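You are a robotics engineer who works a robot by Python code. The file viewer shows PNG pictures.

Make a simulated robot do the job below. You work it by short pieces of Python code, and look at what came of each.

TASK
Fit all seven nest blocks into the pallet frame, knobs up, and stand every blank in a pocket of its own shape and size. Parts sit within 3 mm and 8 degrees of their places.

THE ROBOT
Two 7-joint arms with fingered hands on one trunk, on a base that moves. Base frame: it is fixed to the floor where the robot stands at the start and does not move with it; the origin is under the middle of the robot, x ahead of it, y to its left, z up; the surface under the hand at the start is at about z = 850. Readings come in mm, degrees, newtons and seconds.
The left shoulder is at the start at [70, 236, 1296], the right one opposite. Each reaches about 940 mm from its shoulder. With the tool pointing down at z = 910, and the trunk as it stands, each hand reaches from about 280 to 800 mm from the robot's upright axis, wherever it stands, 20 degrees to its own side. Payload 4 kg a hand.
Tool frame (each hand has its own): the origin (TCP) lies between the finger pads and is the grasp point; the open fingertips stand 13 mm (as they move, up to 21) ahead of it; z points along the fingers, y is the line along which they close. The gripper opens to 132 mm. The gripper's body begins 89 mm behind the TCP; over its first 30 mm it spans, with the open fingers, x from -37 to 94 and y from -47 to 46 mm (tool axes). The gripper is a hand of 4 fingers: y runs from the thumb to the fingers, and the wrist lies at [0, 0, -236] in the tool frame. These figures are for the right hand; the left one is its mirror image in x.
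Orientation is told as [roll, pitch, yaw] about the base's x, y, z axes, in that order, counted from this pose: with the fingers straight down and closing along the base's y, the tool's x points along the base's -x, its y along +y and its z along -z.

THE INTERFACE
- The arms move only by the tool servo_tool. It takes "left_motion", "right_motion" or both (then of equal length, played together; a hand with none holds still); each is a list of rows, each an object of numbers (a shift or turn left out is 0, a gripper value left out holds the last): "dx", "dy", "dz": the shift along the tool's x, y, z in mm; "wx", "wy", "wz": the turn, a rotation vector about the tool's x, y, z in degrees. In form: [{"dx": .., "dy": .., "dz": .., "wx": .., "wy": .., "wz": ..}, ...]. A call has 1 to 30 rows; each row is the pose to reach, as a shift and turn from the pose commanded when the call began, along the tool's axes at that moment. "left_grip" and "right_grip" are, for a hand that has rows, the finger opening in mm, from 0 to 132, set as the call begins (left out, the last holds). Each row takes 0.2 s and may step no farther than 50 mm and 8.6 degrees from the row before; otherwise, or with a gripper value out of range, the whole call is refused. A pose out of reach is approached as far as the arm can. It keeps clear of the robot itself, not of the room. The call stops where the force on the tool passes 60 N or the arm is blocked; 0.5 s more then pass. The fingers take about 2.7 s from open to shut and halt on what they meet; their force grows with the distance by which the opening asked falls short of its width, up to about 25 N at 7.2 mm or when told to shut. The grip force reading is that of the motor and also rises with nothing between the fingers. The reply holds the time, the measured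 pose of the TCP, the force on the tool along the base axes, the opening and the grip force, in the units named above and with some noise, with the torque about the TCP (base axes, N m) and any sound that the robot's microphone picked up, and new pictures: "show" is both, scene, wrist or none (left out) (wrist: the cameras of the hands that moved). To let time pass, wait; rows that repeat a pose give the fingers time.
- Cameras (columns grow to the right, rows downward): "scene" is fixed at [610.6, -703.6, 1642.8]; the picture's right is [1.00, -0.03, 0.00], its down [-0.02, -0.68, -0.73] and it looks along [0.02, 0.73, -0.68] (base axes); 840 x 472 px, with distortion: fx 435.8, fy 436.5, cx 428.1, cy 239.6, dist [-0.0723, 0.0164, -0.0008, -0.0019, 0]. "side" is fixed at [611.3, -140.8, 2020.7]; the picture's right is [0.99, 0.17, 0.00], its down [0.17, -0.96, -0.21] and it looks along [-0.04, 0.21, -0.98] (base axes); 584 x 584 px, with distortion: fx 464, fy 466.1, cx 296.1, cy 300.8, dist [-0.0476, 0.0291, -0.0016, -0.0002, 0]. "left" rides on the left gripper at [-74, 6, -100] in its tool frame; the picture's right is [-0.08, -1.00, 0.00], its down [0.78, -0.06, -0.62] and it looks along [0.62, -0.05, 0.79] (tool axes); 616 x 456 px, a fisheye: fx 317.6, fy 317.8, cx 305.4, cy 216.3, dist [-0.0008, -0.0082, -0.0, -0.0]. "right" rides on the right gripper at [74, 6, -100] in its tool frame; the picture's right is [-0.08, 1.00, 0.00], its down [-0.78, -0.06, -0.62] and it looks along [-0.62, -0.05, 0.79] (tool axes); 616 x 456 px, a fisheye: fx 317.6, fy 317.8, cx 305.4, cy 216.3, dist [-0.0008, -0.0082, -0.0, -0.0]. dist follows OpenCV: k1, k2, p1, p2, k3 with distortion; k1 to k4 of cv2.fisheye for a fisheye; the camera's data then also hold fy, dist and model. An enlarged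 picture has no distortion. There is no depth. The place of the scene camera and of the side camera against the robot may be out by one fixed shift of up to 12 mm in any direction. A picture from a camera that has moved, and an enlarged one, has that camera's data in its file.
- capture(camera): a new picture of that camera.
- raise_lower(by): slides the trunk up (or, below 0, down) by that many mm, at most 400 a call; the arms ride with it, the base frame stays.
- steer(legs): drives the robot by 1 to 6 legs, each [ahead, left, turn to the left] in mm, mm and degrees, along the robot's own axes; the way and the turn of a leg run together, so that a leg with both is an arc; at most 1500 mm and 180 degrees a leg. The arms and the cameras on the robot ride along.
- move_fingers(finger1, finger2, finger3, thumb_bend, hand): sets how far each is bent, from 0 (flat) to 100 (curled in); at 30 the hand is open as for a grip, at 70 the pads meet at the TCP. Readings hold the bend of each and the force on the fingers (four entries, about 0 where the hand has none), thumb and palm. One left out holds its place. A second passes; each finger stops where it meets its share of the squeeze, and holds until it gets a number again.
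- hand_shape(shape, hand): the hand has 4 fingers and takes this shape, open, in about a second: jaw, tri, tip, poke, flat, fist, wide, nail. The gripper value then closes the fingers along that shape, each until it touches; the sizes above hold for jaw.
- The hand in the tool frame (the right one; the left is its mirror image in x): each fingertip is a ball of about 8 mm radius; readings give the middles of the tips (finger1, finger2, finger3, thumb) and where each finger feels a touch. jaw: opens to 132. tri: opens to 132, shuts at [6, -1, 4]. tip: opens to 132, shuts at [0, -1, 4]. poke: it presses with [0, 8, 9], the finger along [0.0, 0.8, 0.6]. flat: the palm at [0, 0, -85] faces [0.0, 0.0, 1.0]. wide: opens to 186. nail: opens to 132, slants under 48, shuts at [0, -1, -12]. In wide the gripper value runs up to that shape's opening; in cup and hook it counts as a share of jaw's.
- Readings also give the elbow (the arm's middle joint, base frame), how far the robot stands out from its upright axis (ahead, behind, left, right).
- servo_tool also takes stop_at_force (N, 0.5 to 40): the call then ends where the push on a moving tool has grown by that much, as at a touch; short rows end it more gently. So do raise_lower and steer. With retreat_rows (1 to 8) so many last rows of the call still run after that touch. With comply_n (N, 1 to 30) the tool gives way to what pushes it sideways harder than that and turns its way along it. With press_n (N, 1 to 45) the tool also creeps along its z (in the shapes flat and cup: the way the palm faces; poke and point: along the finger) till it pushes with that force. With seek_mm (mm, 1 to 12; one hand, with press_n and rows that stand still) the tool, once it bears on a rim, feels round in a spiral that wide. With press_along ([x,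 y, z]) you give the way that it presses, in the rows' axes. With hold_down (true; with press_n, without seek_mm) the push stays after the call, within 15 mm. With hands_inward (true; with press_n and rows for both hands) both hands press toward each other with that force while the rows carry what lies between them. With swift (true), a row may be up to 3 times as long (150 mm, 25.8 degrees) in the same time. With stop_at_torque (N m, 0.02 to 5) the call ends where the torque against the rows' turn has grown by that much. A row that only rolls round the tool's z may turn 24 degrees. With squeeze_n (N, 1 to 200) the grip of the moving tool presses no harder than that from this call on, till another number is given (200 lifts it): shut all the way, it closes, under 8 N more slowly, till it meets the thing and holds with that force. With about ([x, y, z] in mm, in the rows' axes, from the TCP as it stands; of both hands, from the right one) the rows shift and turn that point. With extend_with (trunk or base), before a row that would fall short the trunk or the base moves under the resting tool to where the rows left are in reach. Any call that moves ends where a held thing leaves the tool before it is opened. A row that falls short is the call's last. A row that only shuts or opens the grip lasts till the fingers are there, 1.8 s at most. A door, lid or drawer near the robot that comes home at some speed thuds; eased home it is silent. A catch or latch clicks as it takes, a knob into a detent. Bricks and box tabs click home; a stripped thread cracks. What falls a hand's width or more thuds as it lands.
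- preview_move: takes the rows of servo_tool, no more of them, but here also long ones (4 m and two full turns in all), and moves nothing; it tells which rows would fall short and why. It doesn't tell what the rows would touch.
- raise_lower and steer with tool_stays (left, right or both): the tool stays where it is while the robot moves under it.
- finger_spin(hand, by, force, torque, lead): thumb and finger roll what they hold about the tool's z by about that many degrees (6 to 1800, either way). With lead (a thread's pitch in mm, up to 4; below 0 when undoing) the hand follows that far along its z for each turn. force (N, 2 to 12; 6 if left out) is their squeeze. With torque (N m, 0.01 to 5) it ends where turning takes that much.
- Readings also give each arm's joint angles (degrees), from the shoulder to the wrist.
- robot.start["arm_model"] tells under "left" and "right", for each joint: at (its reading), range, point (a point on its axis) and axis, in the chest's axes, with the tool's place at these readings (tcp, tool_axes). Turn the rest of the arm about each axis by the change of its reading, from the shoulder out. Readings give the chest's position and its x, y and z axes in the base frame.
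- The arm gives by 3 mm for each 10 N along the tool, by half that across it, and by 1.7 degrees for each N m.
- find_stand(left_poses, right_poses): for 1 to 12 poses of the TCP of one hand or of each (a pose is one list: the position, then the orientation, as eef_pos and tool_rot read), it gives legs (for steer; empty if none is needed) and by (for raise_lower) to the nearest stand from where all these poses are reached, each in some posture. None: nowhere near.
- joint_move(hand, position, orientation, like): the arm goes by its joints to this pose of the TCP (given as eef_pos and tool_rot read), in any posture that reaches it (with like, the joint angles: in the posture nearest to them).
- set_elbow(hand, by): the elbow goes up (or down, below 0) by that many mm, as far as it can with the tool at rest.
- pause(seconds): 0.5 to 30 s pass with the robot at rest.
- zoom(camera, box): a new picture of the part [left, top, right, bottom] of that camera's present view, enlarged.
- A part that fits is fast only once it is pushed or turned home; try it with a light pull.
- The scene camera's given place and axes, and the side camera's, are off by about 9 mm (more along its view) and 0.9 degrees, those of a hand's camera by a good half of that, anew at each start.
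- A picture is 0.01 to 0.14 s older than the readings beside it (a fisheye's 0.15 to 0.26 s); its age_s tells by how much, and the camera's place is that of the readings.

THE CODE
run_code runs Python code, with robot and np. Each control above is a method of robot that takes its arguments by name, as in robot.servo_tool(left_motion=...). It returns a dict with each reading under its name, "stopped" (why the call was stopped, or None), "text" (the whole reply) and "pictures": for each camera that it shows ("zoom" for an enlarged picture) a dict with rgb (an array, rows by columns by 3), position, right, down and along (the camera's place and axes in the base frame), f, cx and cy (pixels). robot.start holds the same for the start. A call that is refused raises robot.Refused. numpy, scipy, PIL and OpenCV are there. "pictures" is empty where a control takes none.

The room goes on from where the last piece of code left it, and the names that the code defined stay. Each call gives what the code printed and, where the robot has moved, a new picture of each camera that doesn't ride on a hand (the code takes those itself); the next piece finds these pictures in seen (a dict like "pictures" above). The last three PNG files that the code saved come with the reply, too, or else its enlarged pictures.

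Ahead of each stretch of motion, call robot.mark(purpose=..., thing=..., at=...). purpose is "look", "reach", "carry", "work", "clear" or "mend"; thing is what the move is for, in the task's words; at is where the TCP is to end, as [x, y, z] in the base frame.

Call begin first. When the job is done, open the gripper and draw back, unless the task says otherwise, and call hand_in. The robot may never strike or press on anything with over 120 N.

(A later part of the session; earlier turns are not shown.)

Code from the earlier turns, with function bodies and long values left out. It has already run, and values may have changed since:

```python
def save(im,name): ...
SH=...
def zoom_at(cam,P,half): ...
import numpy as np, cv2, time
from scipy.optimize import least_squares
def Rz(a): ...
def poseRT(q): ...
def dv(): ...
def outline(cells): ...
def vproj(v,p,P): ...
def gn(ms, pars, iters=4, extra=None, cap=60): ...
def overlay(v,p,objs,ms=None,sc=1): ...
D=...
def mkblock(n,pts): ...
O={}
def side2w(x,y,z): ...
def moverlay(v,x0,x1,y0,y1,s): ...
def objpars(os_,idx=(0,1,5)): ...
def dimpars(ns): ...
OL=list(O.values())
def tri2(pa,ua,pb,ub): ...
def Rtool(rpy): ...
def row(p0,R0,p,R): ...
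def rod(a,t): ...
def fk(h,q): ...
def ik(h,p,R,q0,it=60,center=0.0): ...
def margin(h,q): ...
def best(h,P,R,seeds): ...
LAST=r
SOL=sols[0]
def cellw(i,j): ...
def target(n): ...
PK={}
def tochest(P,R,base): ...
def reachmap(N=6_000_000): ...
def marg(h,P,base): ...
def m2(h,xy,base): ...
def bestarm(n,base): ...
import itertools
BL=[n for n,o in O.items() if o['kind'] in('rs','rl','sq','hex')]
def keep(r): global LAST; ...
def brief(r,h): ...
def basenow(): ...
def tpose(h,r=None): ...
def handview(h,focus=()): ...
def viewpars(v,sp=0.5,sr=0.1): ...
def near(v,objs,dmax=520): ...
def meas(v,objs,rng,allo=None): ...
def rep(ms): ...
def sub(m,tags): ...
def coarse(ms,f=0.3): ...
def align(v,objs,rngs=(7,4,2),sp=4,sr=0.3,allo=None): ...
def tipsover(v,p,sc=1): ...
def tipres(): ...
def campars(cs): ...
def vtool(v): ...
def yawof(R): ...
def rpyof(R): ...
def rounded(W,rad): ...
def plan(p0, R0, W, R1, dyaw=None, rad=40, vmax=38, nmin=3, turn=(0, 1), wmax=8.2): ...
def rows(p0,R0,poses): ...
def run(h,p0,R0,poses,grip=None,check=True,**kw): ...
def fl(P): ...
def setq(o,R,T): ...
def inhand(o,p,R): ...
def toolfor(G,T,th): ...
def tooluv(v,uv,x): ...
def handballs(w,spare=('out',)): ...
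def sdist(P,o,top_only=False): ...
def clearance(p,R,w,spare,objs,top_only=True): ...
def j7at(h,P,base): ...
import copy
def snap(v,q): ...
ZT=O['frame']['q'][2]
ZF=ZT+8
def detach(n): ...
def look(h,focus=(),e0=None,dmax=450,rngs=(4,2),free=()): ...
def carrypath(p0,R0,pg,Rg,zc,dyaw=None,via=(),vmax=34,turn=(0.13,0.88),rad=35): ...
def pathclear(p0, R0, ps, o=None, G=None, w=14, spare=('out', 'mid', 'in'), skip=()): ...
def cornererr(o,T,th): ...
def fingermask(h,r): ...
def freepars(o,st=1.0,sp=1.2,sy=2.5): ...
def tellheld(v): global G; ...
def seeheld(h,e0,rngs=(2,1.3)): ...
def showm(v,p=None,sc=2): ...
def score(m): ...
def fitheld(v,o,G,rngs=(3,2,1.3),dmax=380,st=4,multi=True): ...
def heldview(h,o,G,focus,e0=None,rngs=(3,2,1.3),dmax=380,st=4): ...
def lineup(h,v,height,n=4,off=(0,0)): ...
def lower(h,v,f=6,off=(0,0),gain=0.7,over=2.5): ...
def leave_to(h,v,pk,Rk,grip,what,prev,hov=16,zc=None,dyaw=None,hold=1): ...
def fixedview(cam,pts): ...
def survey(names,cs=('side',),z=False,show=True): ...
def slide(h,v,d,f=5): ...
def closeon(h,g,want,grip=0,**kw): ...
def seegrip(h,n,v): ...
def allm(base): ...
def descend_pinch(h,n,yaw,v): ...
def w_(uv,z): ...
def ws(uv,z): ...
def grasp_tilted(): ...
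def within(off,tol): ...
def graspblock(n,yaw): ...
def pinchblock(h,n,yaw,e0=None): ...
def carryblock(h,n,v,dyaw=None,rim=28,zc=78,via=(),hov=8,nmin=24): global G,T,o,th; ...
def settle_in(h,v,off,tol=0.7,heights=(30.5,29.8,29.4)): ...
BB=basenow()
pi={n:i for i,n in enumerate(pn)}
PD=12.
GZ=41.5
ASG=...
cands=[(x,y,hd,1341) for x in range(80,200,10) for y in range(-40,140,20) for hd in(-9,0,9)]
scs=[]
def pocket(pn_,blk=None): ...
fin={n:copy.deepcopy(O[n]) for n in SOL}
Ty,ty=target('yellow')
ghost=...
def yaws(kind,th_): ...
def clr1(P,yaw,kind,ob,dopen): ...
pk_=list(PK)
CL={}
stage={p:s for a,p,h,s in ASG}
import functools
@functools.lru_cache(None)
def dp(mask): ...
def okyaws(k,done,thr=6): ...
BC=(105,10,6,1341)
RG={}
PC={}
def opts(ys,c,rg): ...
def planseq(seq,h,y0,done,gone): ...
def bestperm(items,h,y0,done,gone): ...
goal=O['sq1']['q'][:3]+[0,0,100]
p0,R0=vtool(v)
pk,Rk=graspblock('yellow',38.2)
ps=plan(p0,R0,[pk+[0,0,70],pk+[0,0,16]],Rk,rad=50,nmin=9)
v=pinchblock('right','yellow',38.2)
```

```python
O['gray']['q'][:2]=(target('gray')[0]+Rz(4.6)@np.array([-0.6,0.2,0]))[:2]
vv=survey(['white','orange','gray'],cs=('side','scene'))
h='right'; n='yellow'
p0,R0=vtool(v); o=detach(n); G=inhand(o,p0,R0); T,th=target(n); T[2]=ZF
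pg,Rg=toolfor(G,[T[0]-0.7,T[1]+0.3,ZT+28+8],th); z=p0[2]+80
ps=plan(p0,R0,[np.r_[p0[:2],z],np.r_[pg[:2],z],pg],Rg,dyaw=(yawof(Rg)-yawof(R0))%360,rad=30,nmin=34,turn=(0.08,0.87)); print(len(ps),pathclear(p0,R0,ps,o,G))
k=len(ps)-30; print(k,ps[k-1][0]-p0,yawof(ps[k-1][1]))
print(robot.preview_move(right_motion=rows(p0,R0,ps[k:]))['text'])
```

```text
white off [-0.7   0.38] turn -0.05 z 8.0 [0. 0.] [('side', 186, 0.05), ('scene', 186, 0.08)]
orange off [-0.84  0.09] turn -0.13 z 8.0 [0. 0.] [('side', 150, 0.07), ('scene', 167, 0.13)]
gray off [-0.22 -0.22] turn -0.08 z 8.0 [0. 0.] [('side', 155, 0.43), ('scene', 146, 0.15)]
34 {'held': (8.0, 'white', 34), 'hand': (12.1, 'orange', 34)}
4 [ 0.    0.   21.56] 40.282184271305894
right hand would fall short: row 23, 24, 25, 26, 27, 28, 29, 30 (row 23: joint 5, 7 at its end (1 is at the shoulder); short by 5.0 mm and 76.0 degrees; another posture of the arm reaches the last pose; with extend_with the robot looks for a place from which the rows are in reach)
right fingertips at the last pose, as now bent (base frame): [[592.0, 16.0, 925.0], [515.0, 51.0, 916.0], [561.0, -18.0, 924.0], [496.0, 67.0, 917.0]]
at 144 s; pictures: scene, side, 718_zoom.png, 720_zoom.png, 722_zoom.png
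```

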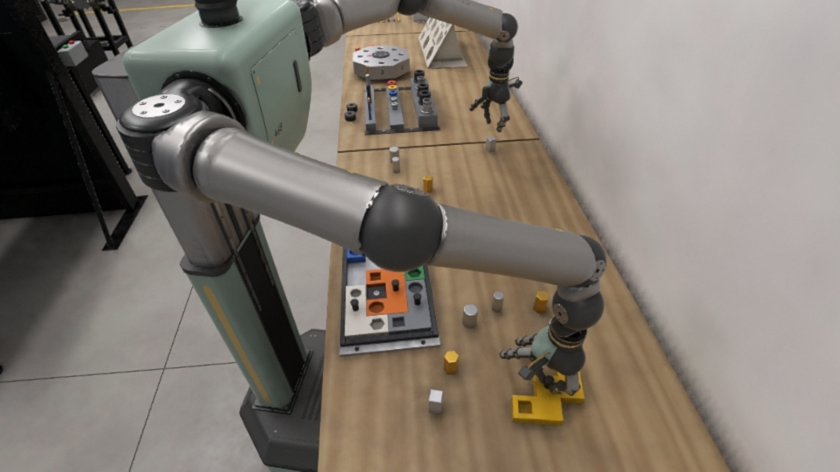

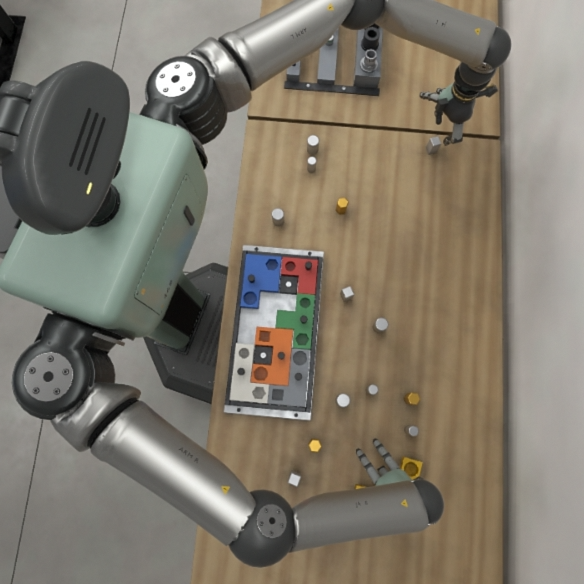

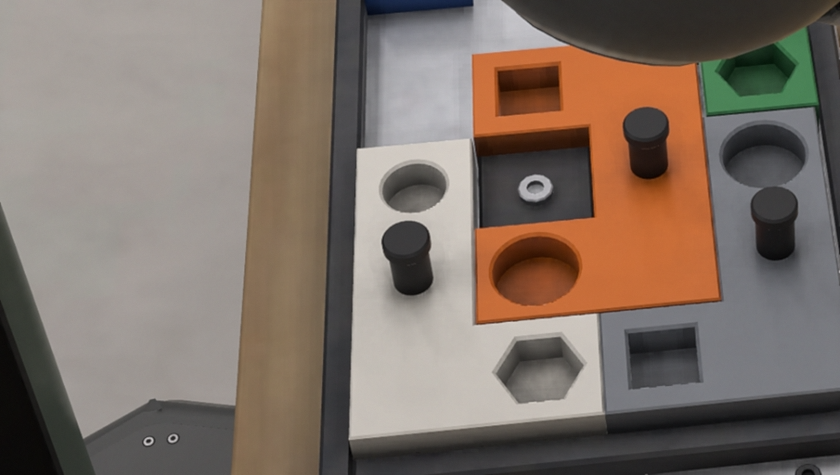

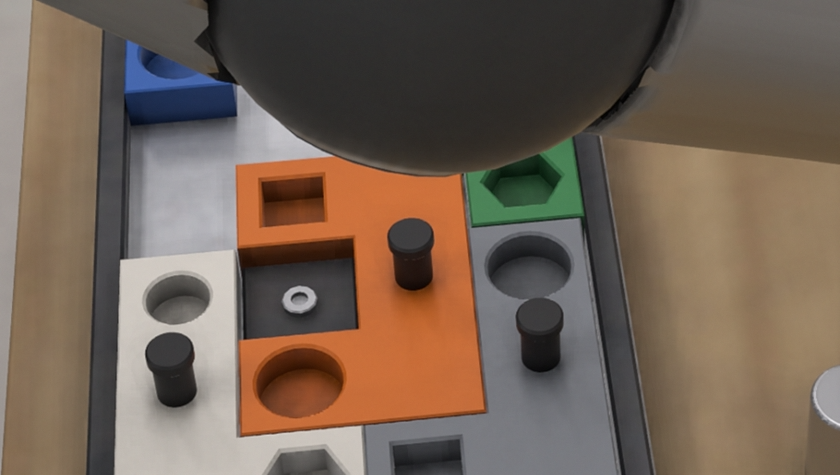

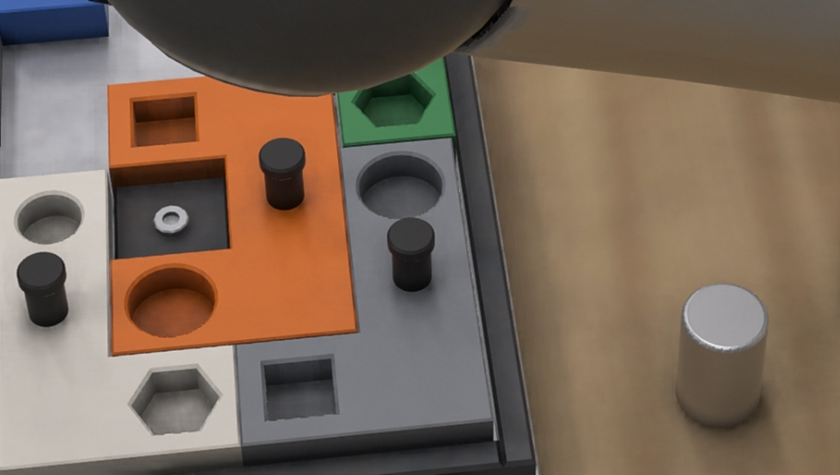

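```python
def rows(p0,R0,poses):
    out=[]; prev=np.zeros(3)
    for p,R in poses:
        r=row(p0,R0,p,R); w=np.array([r['wx'],r['wy'],r['wz']]); a=np.linalg.norm(w)
        if a>90:
            w2=w*(a-360)/a
            if np.linalg.norm(w2-prev)<np.linalg.norm(w-prev): w=w2
        prev=w; r.update(wx=float(w[0]),wy=float(w[1]),wz=float(w[2])); out.append(r)
    return out
dy=(yawof(Rg)-yawof(R0))%360
p1=p0+[0,0,72]; R1=Rz(20)@R0
psA=plan(p0,R0,[p1],R1,nmin=7,turn=(0.3,1))
psB=plan(p1,R1,[np.r_[pg[:2],z],pg],Rg,dyaw=dy-20,rad=30,nmin=28,turn=(0,0.86)); print(len(psA),len(psB),pathclear(p0,R0,psA+psB,o,G))
pv=robot.preview_move(right_motion=rows(p0,R0,[psA[-1]]+psB[:-1][-28:]+[psB[-1]]))['text']; print(pv)
assert 'every row is in reach' in pv
robot.mark(purpose='carry',thing='yellow nest block',at=fl(pg-[0,0,28]))
r=run(h,p0,R0,psA,check=False); assert r['stopped'] is None
r=run(h,p1,R1,psB); assert r['stopped'] is None
v=seeheld(h,np.zeros(6),(4,2.5,1.5))
save(showm(v),'m1.png')
```

```text
7 28 {'held': (8.0, 'white', 35), 'hand': (12.1, 'orange', 35)}
every row is in reach
right fingertips at the last pose, as now bent (base frame): [[592.0, 16.0, 925.0], [515.0, 51.0, 916.0], [561.0, -18.0, 924.0], [496.0, 67.0, 917.0]]
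t 146.4 stopped None | pos [852.1, -280.6, 960.2] rot [0.3, 0.4, 58.0] F [0.1, -0.2, -2.3] M [0.02, 0.01, 0.0] w 10.3 gf 24.6 
   tips [-0.4, 10.1, 5.9] [0.4, -14.9, 3.2] ff [0.1, 21.8, 0.0, 0.0, 21.6, 0.0] q [98.1, 24.0, -125.5, 62.3, -64.3, 20.9, -26.4]
    ["right joints allow a turn about the tool's z of: [210.0, -160.0]"]
t 150.0 stopped stopped in row 16 (right hand): the held thing left the tool; the commanded pose is now the measured one | pos [661.7, -95.0, 962.8] rot [0.6, 0.5, 161.8] F [0.3, 0.1, 0.1] M [0.01, 0.0, -0.02] w 0.0 gf 0.6 
   tips [-0.3, 4.8, 5.4] [-0.2, -11.4, 3.5] ff [0.0, 0.1, 0.0, 0.1, 0.1, 0.0] q [108.6, 22.2, -126.3, 116.7, -57.4, 2.5, -81.1]
    ["right joints allow a turn about the tool's z of: [260.0, -90.0]", 'stopped in row 16 (right hand): the held thing left the tool; the commanded pose is now the measured one']
Traceback (most recent call last):
  File "code66", line 19, in <module>
    r=run(h,p1,R1,psB); assert r['stopped'] is None
                               ^^^^^^^^^^^^^^^^^^^^
AssertionError
at 150 s; pictures: scene, side
```

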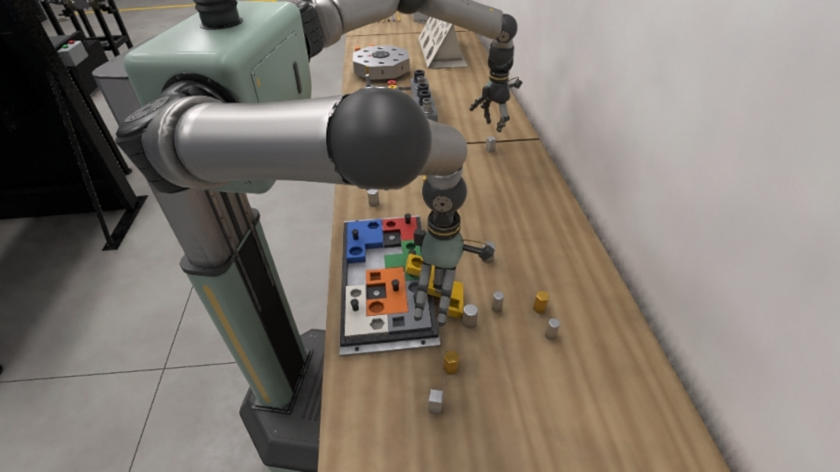

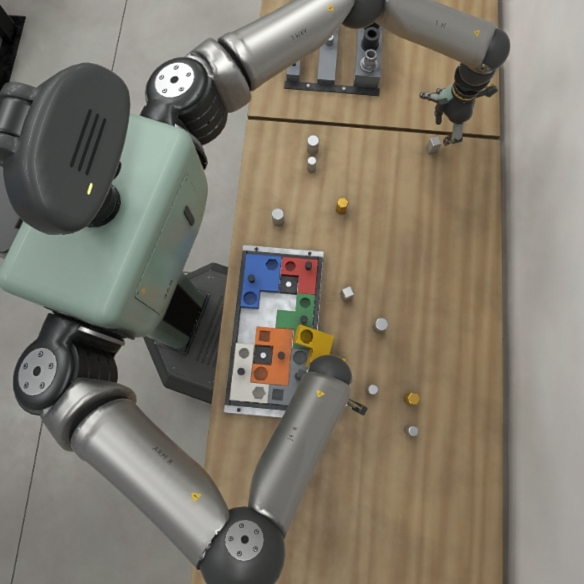

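```python
print(LAST['text'])
save(zoom_at('scene',[660,-50,870],55)['rgb'],'m1.png')
save(zoom_at('side',[660,-50,870],55)['rgb'],'m2.png')
vv=handview('right',[([660,-60,870],120)])
save(cv2.resize(vv['pics'][0]['rgb'],None,fx=2,fy=2,interpolation=cv2.INTER_CUBIC),'m3.png')
```

```text
t: 150.0
left_eef_pos: [871.7, 599.7, 951.7]
left_tool_rot: [0.1, 0.2, 25.5]
left_ft_force: [0.2, -0.1, -0.4]
left_moment: [0.02, -0.01, -0.03]
left_grip_width: 43.1
left_grip_force: 0.1
left_shape: tip
left_bend: [1.0, 57.0, 1.0, 57.0]
left_finger forces: [0.0, 0.1, 0.1, 0.1, 0.1, 0.1]
left_fingertips: [[-23.0, 103.9, -12.6], [-0.3, 28.9, 5.1], [22.6, 102.6, -12.5], [-0.5, -31.1, 2.9]]
left_joint angles: [100.1, 57.9, -129.6, 57.0, -66.1, 21.0, -143.6]
left_elbow: [597.3, 551.5, 1357.8]
right_eef_pos: [661.7, -95.0, 962.8]
right_tool_rot: [0.6, 0.5, 161.8]
right_ft_force: [0.3, 0.1, 0.1]
right_moment: [0.01, 0.0, -0.02]
right_grip_width: 0.0
right_grip_force: 0.6
right_shape: tip
right_bend: [2.0, 71.0, 2.0, 70.0]
right_finger forces: [0.0, 0.1, 0.0, 0.1, 0.1, 0.0]
right_fingertips: [[22.9, 101.0, -11.0], [-0.3, 4.8, 5.4], [-22.6, 101.3, -10.8], [-0.2, -11.4, 3.5]]
right_joint angles: [108.6, 22.2, -126.3, 116.7, -57.4, 2.5, -81.1]
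right_elbow: [575.4, -318.5, 1431.5]
right joints allow a turn about the tool's z of: [260.0, -90.0]
trunk travel left (down, up): [-823.0, 117.0]
robot x, y, heading: [244.1, 84.1, -9.2]
stands out: [623.0, 288.0, 720.0, 418.0]
chest position: [249.8, 84.8, 1343.0]
chest axes: [[0.9872, -0.1592, -0.0042], [0.1592, 0.9872, -0.0008], [0.0043, 0.0001, 1.0]]
stopped in row 16 (right hand): the held thing left the tool; the commanded pose is now the measured one
at 150 s; pictures: m1.png, m2.png, m3.png
```

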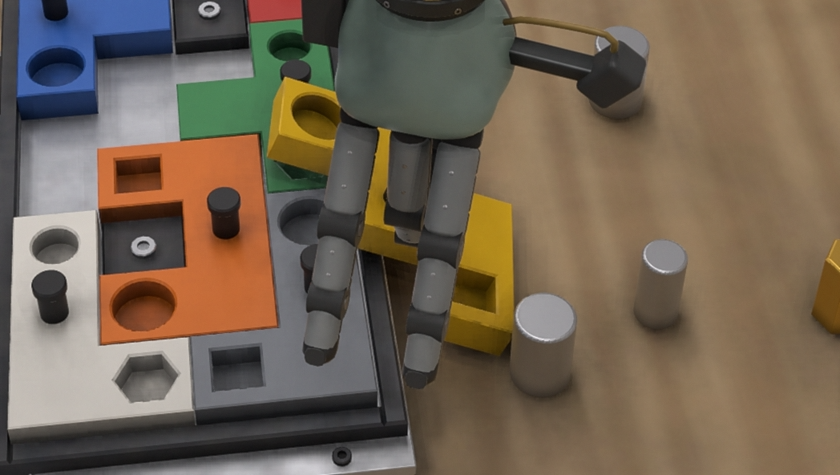

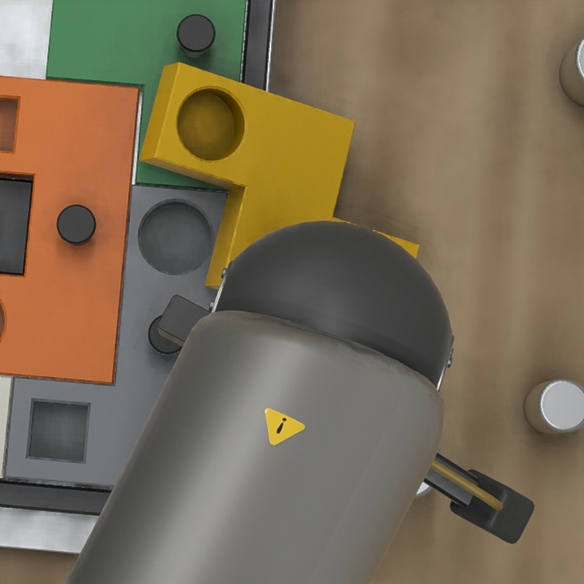

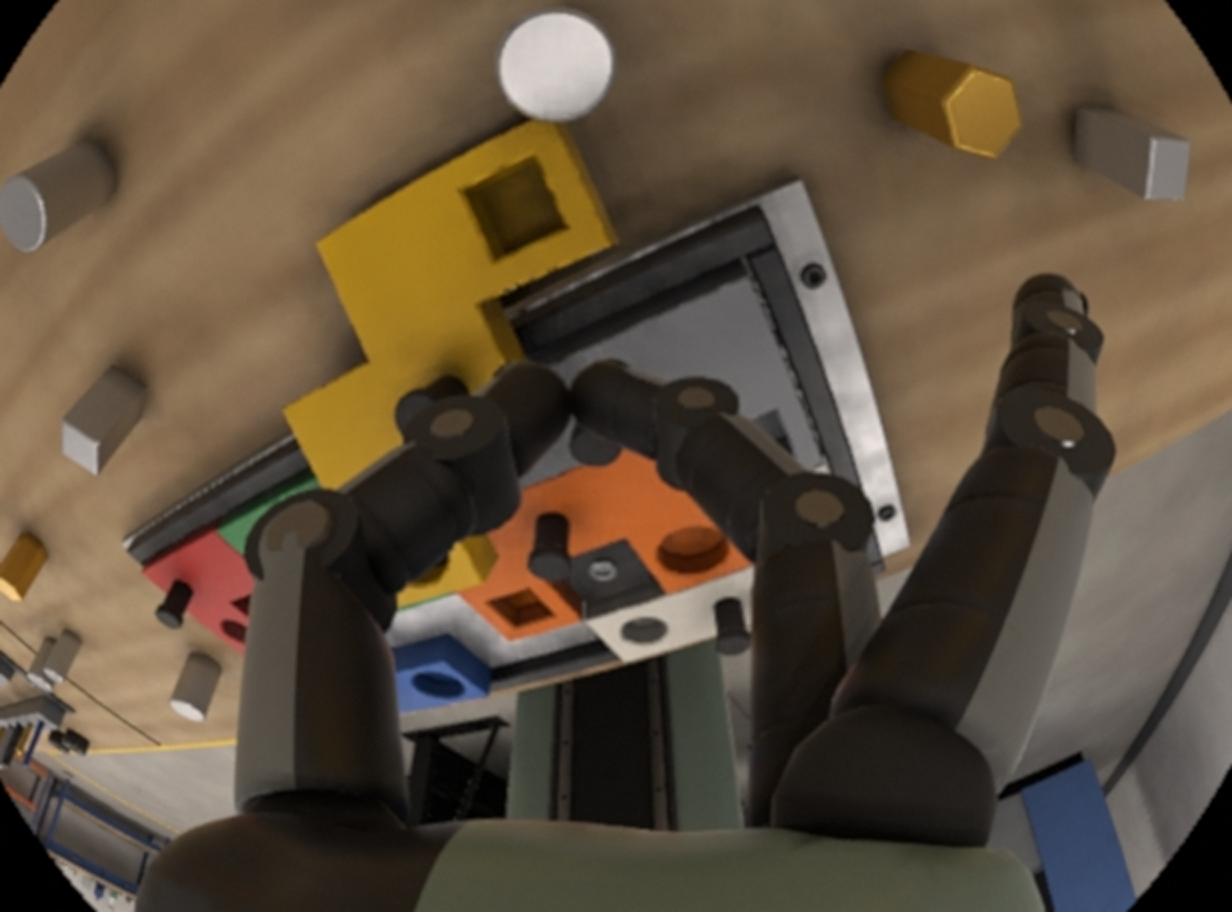

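```python
v=vv; o=O['yellow']; oth=[a for a in near(v,OL,450) if a is not o]
OLx=[a for a in OL if a is not o]
m=align(v,oth,rngs=(4,2),sp=1.5,sr=0.1,allo=OLx); rep(m)
vsd=fixedview('side',[[660,-50,870]]); vsc=fixedview('scene',[[660,-50,870]])
c=D['c']; g=D['g']
ptsY=[((1.5*c-g,1.5*c-g),None),((.5*c+g,1.5*c-g),(492/2,562/2)),((1.5*c-g,-.5*c+g),(284/2,410/2)),((.5*c-g,-.5*c+g),(368/2,362/2)),((.5*c-g,-1.5*c+g),(317/2,245/2)),((-1.5*c+g,-.5*c-g),(616/2,243/2)),((-.5*c+g,-.5*c-g),(480/2,303/2))]
sdz=zoom_at('side',[660,-50,870],55); vsz=dict(cam='side',pics=[sdz])
ptsS=[((1.5*c-g,1.5*c-g),(178,62)),((.5*c+g,1.5*c-g),(155,152)),((1.5*c-g,-.5*c+g),(354,122)),((.5*c+g,.5*c-g),(244,185)),((.5*c-g,-1.5*c+g),(419,246))]
def rs_(q):
    R,T_=poseRT(q); r=[]
    for P,uv in ptsY:
        if uv: r+=list(vproj(v,v['pics'][0],(T_+R@np.r_[P,20])[None])[0]-uv)
    for P,uv in ptsS: r+=list((vproj(vsz,sdz,(T_+R@np.r_[P,20])[None])[0]-uv)*0.7)
    return np.array(r)
s_=least_squares(rs_,[655,-30,ZT+20,0,20,85],loss='soft_l1'); print(s_.x,s_.fun.round(1)); o['q'][:]=s_.x
fp=freepars(o,3,3,3)
for rng in(2,1.2,0.8):
    m=meas(v,[o],rng)+meas(vsd,[o],rng)+meas(vsc,[o],rng); gn(m,fp,4,cap=300)
rep(m); print(o['q']); v['ms']=[a for a in m if a['v'] is v]
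L=np.c_[outline(SH['yellow']['cells'])*c,np.zeros(10)]; Ro,To=poseRT(o['q']); print((L@Ro.T+To)-[0,0,ZT],'knob axis',Ro[:,2])
survey(['rl4'],cs=('scene',))
save(showm(v),'m1.png'); save(overlay(vsc,vsc['pics'][0],OL),'m2.png')
```

```text
[('white', 103, 0.17), ('orange', 152, 0.13), ('blue', 130, 0.16), ('green', 20, 0.24), ('red', 58, 0.24), ('gray', 45, 0.58), ('frame', 82, 0.18), ('sq2', 90, 0.09), ('rl3', 62, 0.2), ('rs2', 46, 0.29), ('rl4', 30, 0.21), ('hex3', 84, 0.13), ('sq3', 90, 0.2)]
[637.17 -20.48 866.83  14.93  13.87  81.19] [-23.5   1.2 -17.8 -11.6  -5.6  -8.6  -0.9 -11.9  -5.2   9.3  -1.4  -1.   -5.   -0.7 -12.5   2.1  -0.6   1.2  -9.8   0.7  -6.9   1.1]
[('yellow', 46, 0.39), ('yellow', 98, 0.23), ('yellow', 63, 0.28)]
[637.08 -20.5  866.68  11.6   14.83  81.57]
[[619.04   4.56  25.44]
 [611.35 -40.14  18.11]
 [655.12 -45.56   5.22]
 [647.43 -90.26  -2.1 ]
 [691.19 -95.68 -14.99]
 [706.58  -6.28  -0.34]
 [662.81  -0.86  12.55]
 [670.5   43.84  19.87]
 [582.97  54.68  45.65]
 [575.28   9.98  38.33]] knob axis [ 0.25 -0.2   0.95]
rl4 [ 721.55 -109.34  851.35    0.      0.      0.  ] [('scene', 76, 0.14)]
at 150 s; pictures: m1.png, m2.png
```

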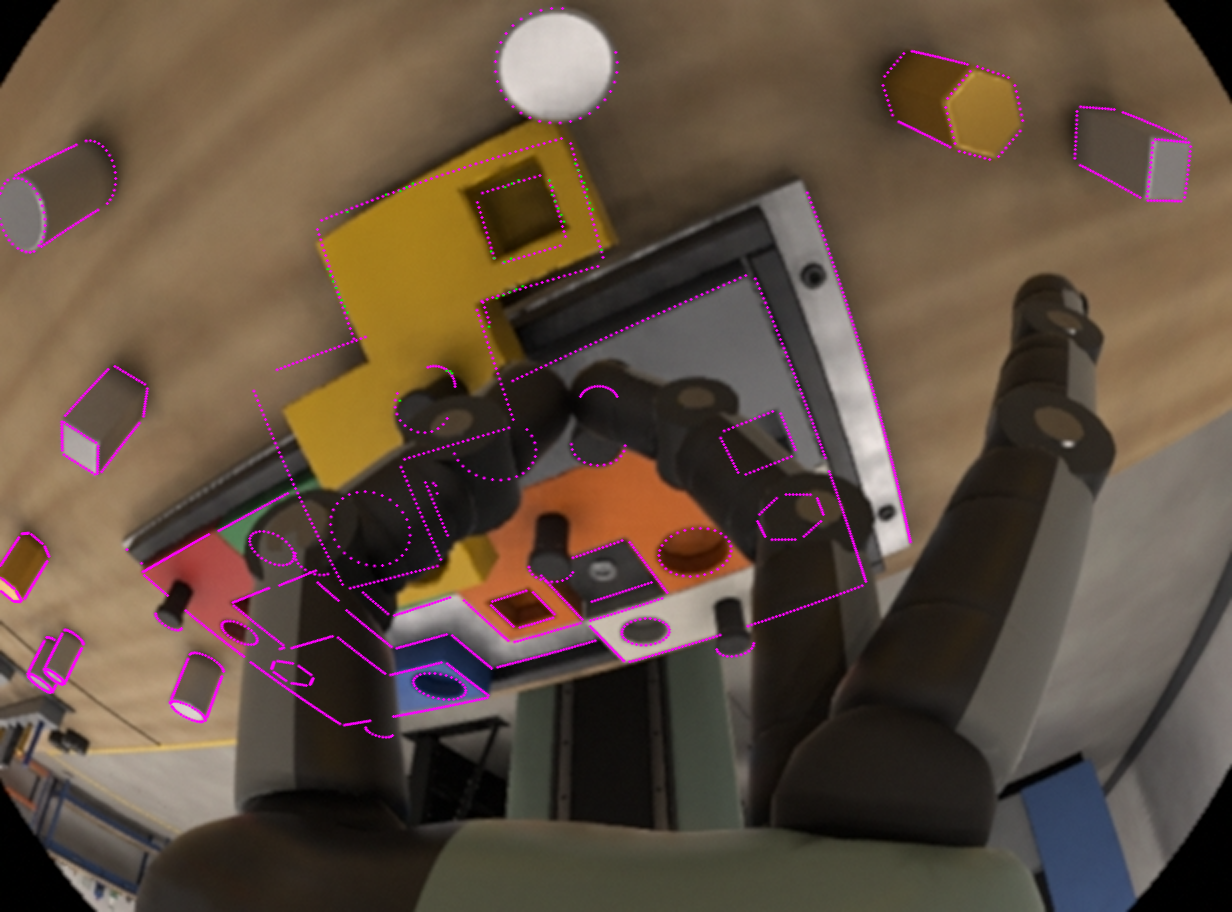

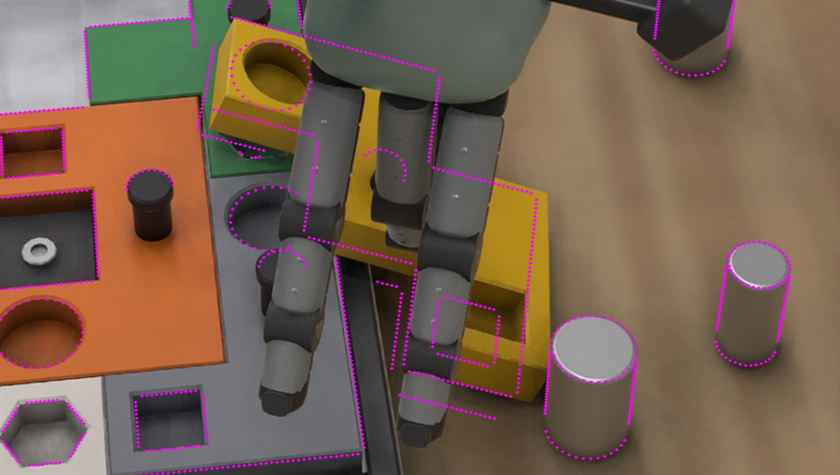

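```python
ptsY[1]=(ptsY[1][0],(481/2,584/2))
best_=min((least_squares(rs_,[x,y,ZT+25,rx,ry,t],x_scale=[1,1,1,.5,.5,.5]) for x,y in((650,-30),) for rx in(-10,5) for ry in(15,30) for t in(75,95)),key=lambda s:s.cost)
print(best_.x,best_.fun.round(1)); o['q'][:]=best_.x
fp=freepars(o,3,3,3)
for rng in(2,1.2,0.8):
    m=meas(v,[o],rng)+meas(vsd,[o],rng)+meas(vsc,[o],rng); gn(m,fp,4,cap=300)
rep(m); print(o['q']); v['ms']=[a for a in m if a['v'] is v]
Ro,To=poseRT(o['q']); print((L@Ro.T+To)-[0,0,ZT],'knob axis',Ro[:,2])
print(O['gray']['q'])
save(showm(v),'m1.png'); save(overlay(vsc,vsc['pics'][0],OL),'m2.png'); save(overlay(vsz,sdz,OL,sc=2),'m3.png')
```

```text
[637.3  -26.95 878.56   6.62  22.45  85.16] [-16.9   1.6 -14.7  -8.8  -6.6  -5.8  -1.2  -9.6  -3.2   7.2  -3.4   0.2  -6.3   4.7  -8.9  10.1  -5.6   0.8  -7.3   5.6  -8.5  -0.6]
[('yellow', 81, 0.34), ('yellow', 45, 0.26), ('yellow', 82, 0.29)]
[637.27 -26.88 877.47   7.92  22.08  86.11]
[[618.12  -3.2   37.41]
 [614.02 -48.69  32.42]
 [656.42 -50.57  14.82]
 [652.33 -96.06   9.83]
 [694.73 -97.95  -7.77]
 [702.92  -6.97   2.22]
 [660.52  -5.08  19.81]
 [664.61  40.41  24.81]
 [579.81  44.18  60.  ]
 [575.72  -1.31  55.01]] knob axis [ 0.37 -0.13  0.92]
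[608.61 -72.63 859.35   0.     0.     4.52]
at 150 s; pictures: m1.png, m2.png, m3.png
```

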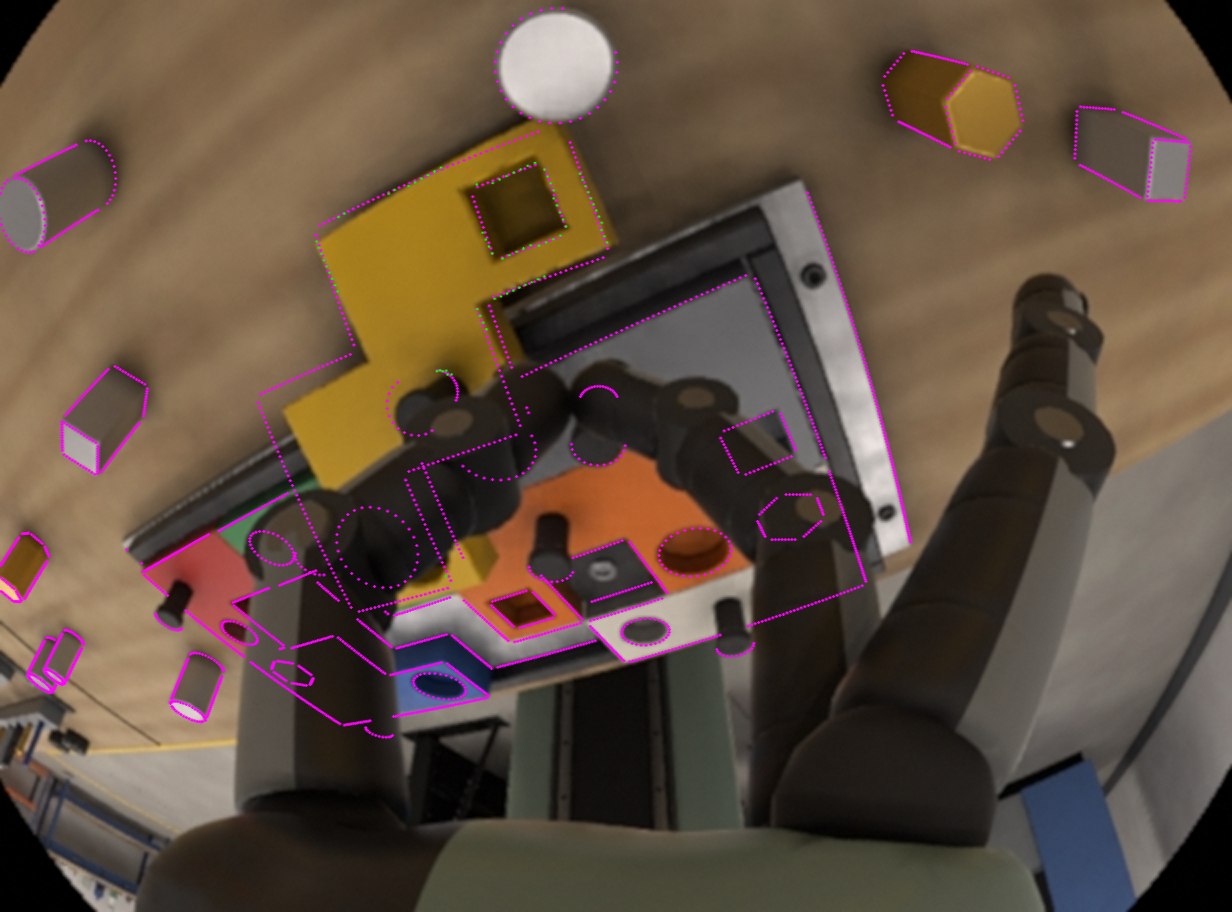

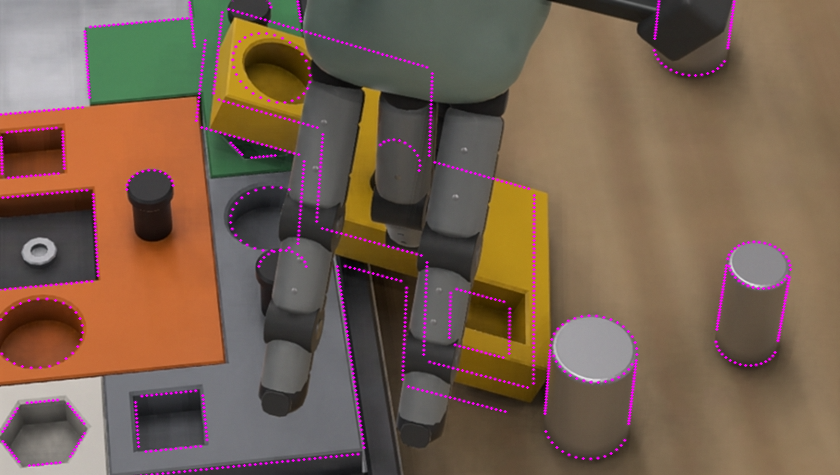

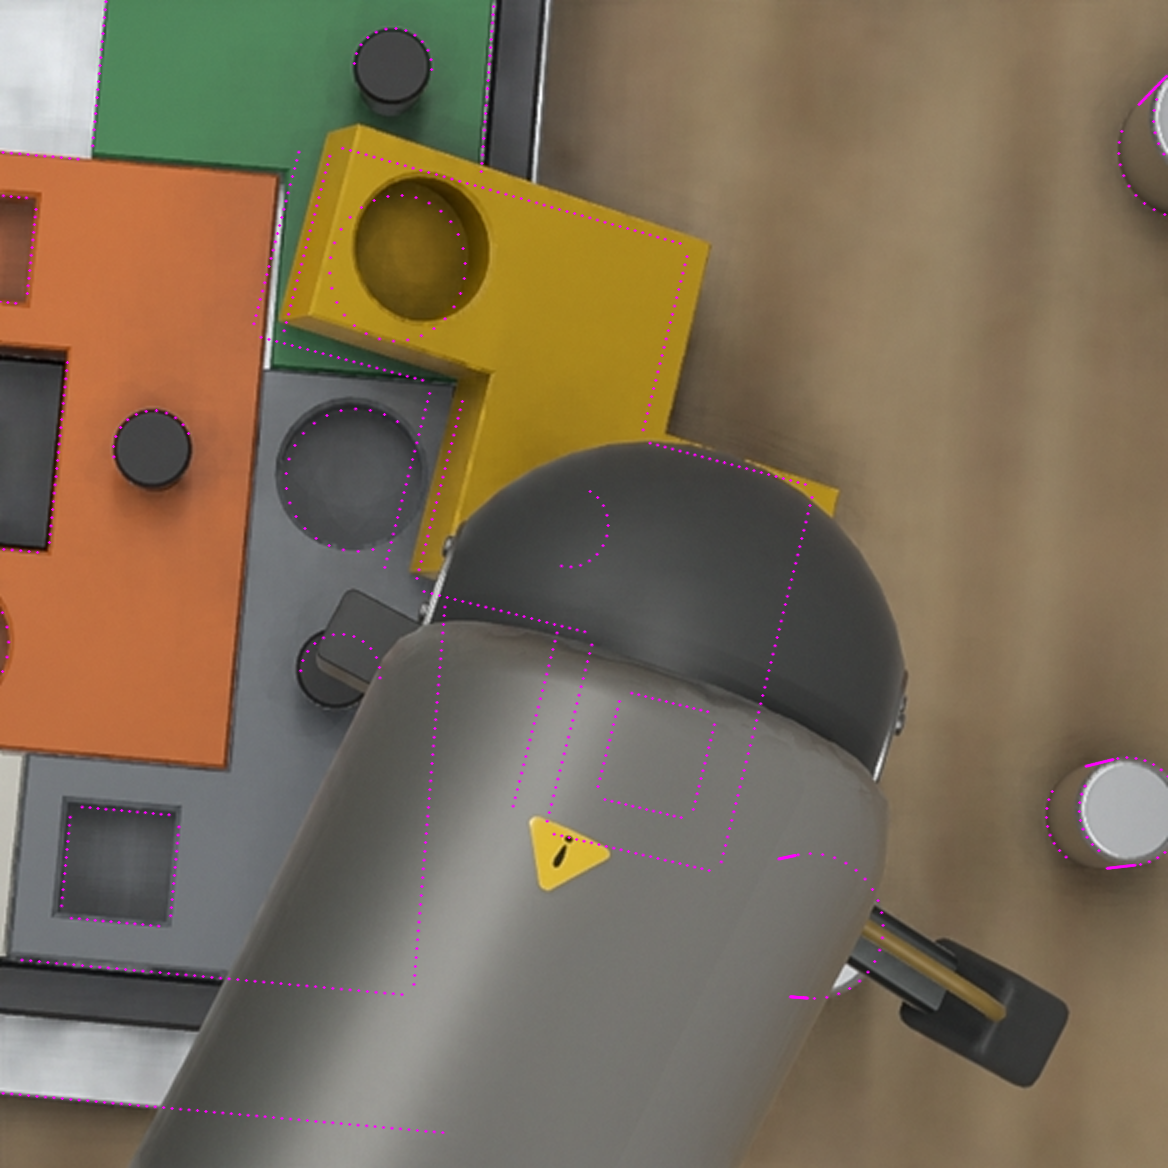

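```python
r=keep(robot.pause(seconds=0.6)); brief(r,'right')
v=handview('right',[([660,-60,870],120)]); m=align(v,oth,rngs=(4,2),sp=1.5,sr=0.1,allo=OLx); rep(m); print(v['e'])
vsd=fixedview('side',[[660,-50,870]]); vsc=fixedview('scene',[[660,-50,870]]); sdz=zoom_at('side',[660,-50,870],55); vsz=dict(cam='side',pics=[sdz])
save(cv2.resize(v['pics'][0]['rgb'],None,fx=2,fy=2,interpolation=cv2.INTER_CUBIC),'m1.png'); save(vsc['pics'][0]['rgb'],'m2.png'); save(sdz['rgb'],'m3.png')
```

```text
t 150.6 stopped None | pos [660.9, -94.8, 965.4] rot [0.6, 0.6, 161.7] F [0.1, -0.1, -0.2] M [0.05, 0.03, 0.02] w 0.0 gf 24.7 
   tips [0.7, 2.5, 3.4] [-0.6, -7.8, 4.0] ff [0.0, 0.0, 0.1, 0.1, 0.1, 0.1] q [108.7, 22.2, -126.2, 116.7, -57.4, 2.5, -81.0]
[('white', 95, 0.14), ('orange', 147, 0.15), ('blue', 122, 0.3), ('green', 16, 0.26), ('red', 59, 0.16), ('gray', 42, 0.71), ('frame', 84, 0.14), ('sq2', 90, 0.14), ('rl3', 71, 0.23), ('rs2', 46, 0.36), ('rl4', 30, 0.19), ('hex3', 84, 0.13), ('sq3', 88, 0.14)]
[1.37 3.97 0.47 0.07 0.03 0.01]
at 151 s; pictures: scene, side, m1.png, m2.png, m3.png
```

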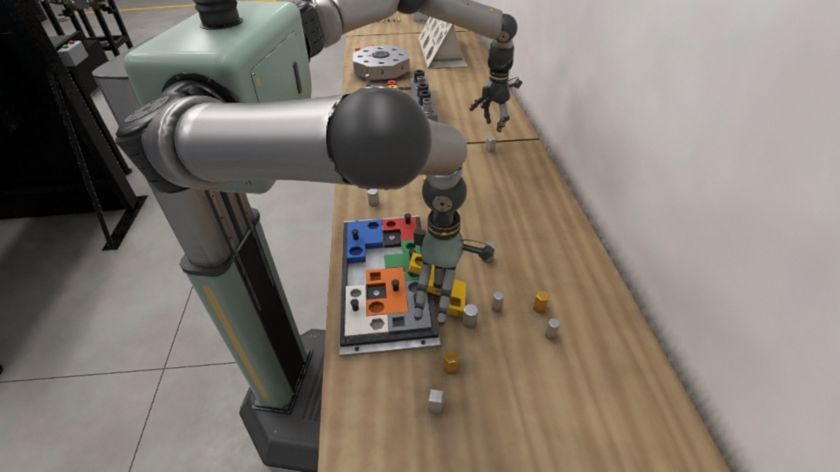

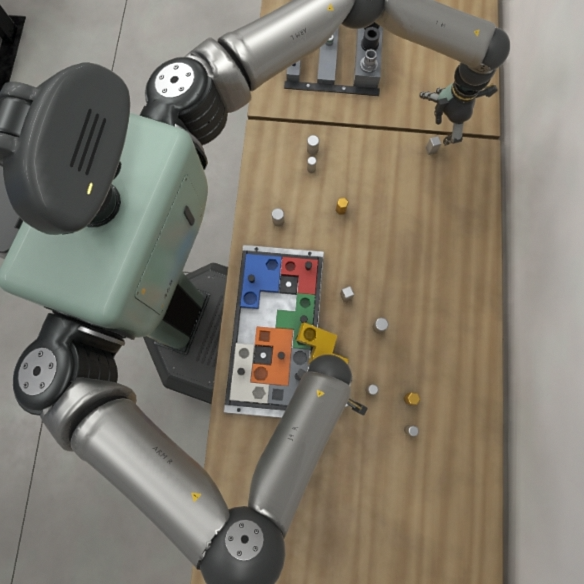

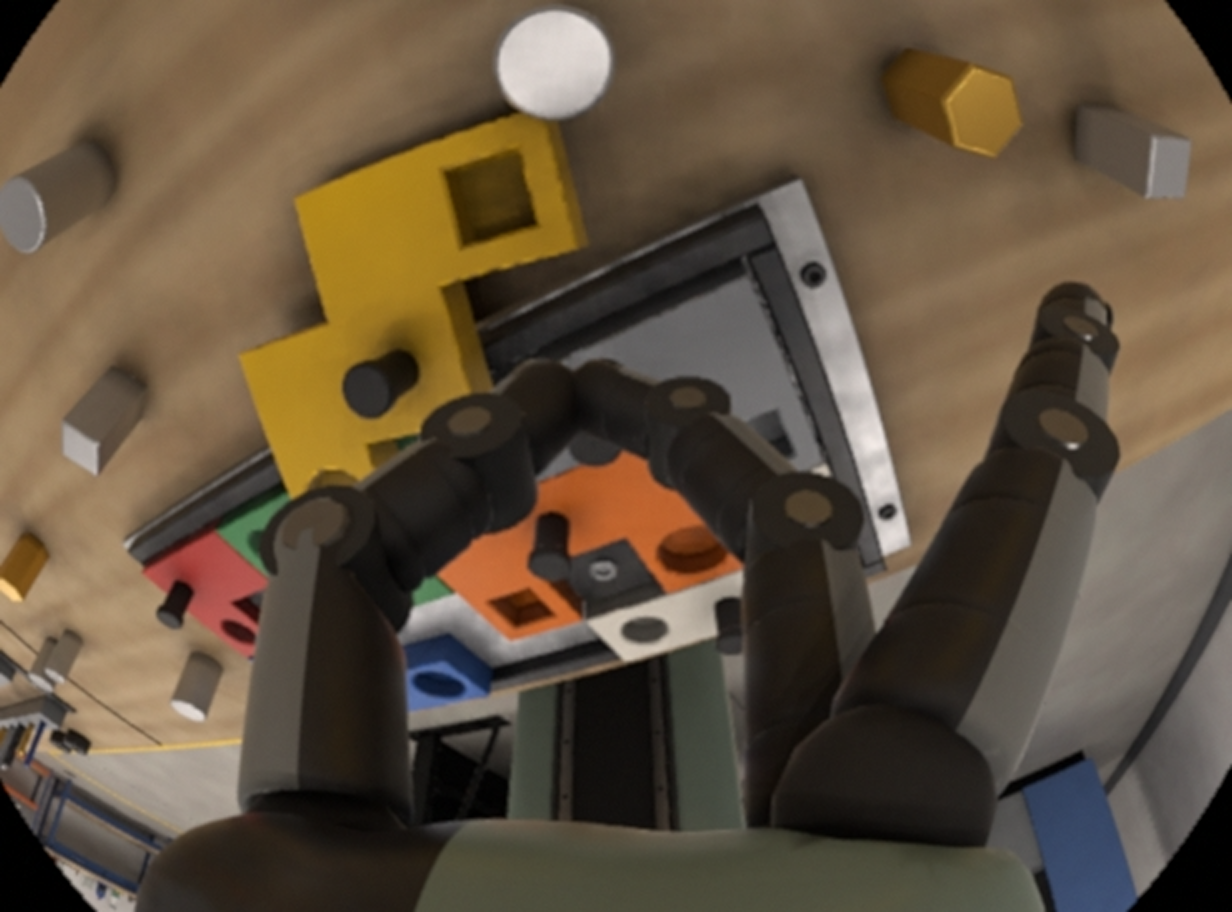

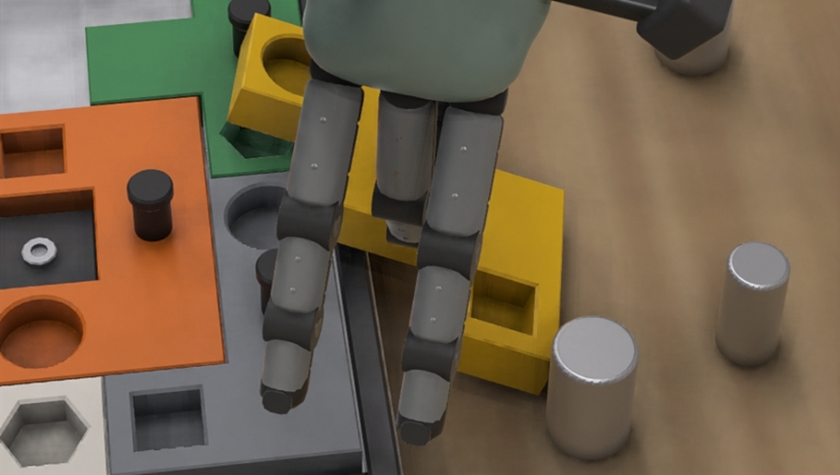

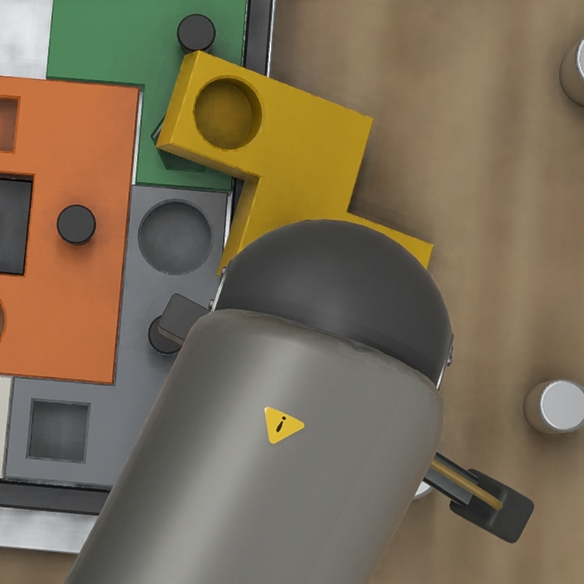

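```python
ptsY=[((1.5*c-g,-.5*c+g),(240/2,355/2)),((.5*c-g,-.5*c+g),(328/2,322/2)),((.5*c-g,-1.5*c+g),(297/2,200/2)),((-1.5*c+g,-.5*c-g),(572/2,248/2)),((-.5*c+g,-.5*c-g),(440/2,290/2))]
ptsS=[((1.5*c-g,1.5*c-g),(198,51)),((.5*c+g,1.5*c-g),(169,142)),((1.5*c-g,-.5*c+g),(373,119)),((.5*c+g,.5*c-g),(260,177)),((.5*c-g,-1.5*c+g),(434,245)),((.5*c-g,-.5*c+g),(348,212))]
best_=min((least_squares(rs_,[650,-30,ZT+25,rx,20,80],x_scale=[1,1,1,.5,.5,.5]) for rx in(-10,5)),key=lambda s:s.cost)
print(best_.x,best_.fun.round(1)); o['q'][:]=best_.x
def fityellow():
    fp=freepars(o,3,3,3)
    for rng in(2,1.2,0.8):
        m=meas(v,[o],rng)+meas(vsd,[o],rng)+meas(vsc,[o],rng); gn(m,fp,4,cap=300)
    rep(m); print(o['q']); v['ms']=[a for a in m if a['v'] is v]
fityellow()
r=keep(robot.pause(seconds=0.5))
e=v['e']; v=handview('right',[([660,-60,870],120)]); v['e'][:]=e; m=align(v,oth,rngs=(3,2),sp=1.5,sr=0.1,allo=OLx)
vsd=fixedview('side',[[660,-50,870]]); vsc=fixedview('scene',[[660,-50,870]]); fityellow()
Ro,To=poseRT(o['q']); print((L@Ro.T+To)-[0,0,ZT],'knob axis',Ro[:,2])
save(showm(v),'m1.png'); save(overlay(vsc,vsc['pics'][0],OL),'m2.png')
```

```text
[648.9  -21.9  875.33  -2.94  19.87  82.18] [ 0.1 -0.7 -0.1  0.6 -1.5 -1.1  1.6  0.9 -1.2 -1.6 -0.1 -0.6  0.7  0.6 -0.7 -0.3  0.1  0.1 -0.8 -0.3 -1.  -0.2]
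[('yellow', 227, 0.09), ('yellow', 215, 0.07), ('yellow', 190, 0.08)]
[648.83 -21.15 873.81  -0.86  18.77  81.72]
[('yellow', 227, 0.08), ('yellow', 215, 0.06), ('yellow', 187, 0.07)]
[648.83 -21.15 873.81  -0.86  18.76  81.72]
[[630.37   4.94  28.33]
 [624.22 -40.51  31.12]
 [667.29 -47.23  16.6 ]
 [661.13 -92.68  19.39]
 [704.2  -99.4    4.87]
 [716.51  -8.51  -0.72]
 [673.44  -1.78  13.8 ]
 [679.59  43.66  11.01]
 [593.45  57.11  40.06]
 [587.3   11.66  42.85]] knob axis [0.32 0.01 0.95]
at 151 s; pictures: scene, side, m1.png, m2.png
```

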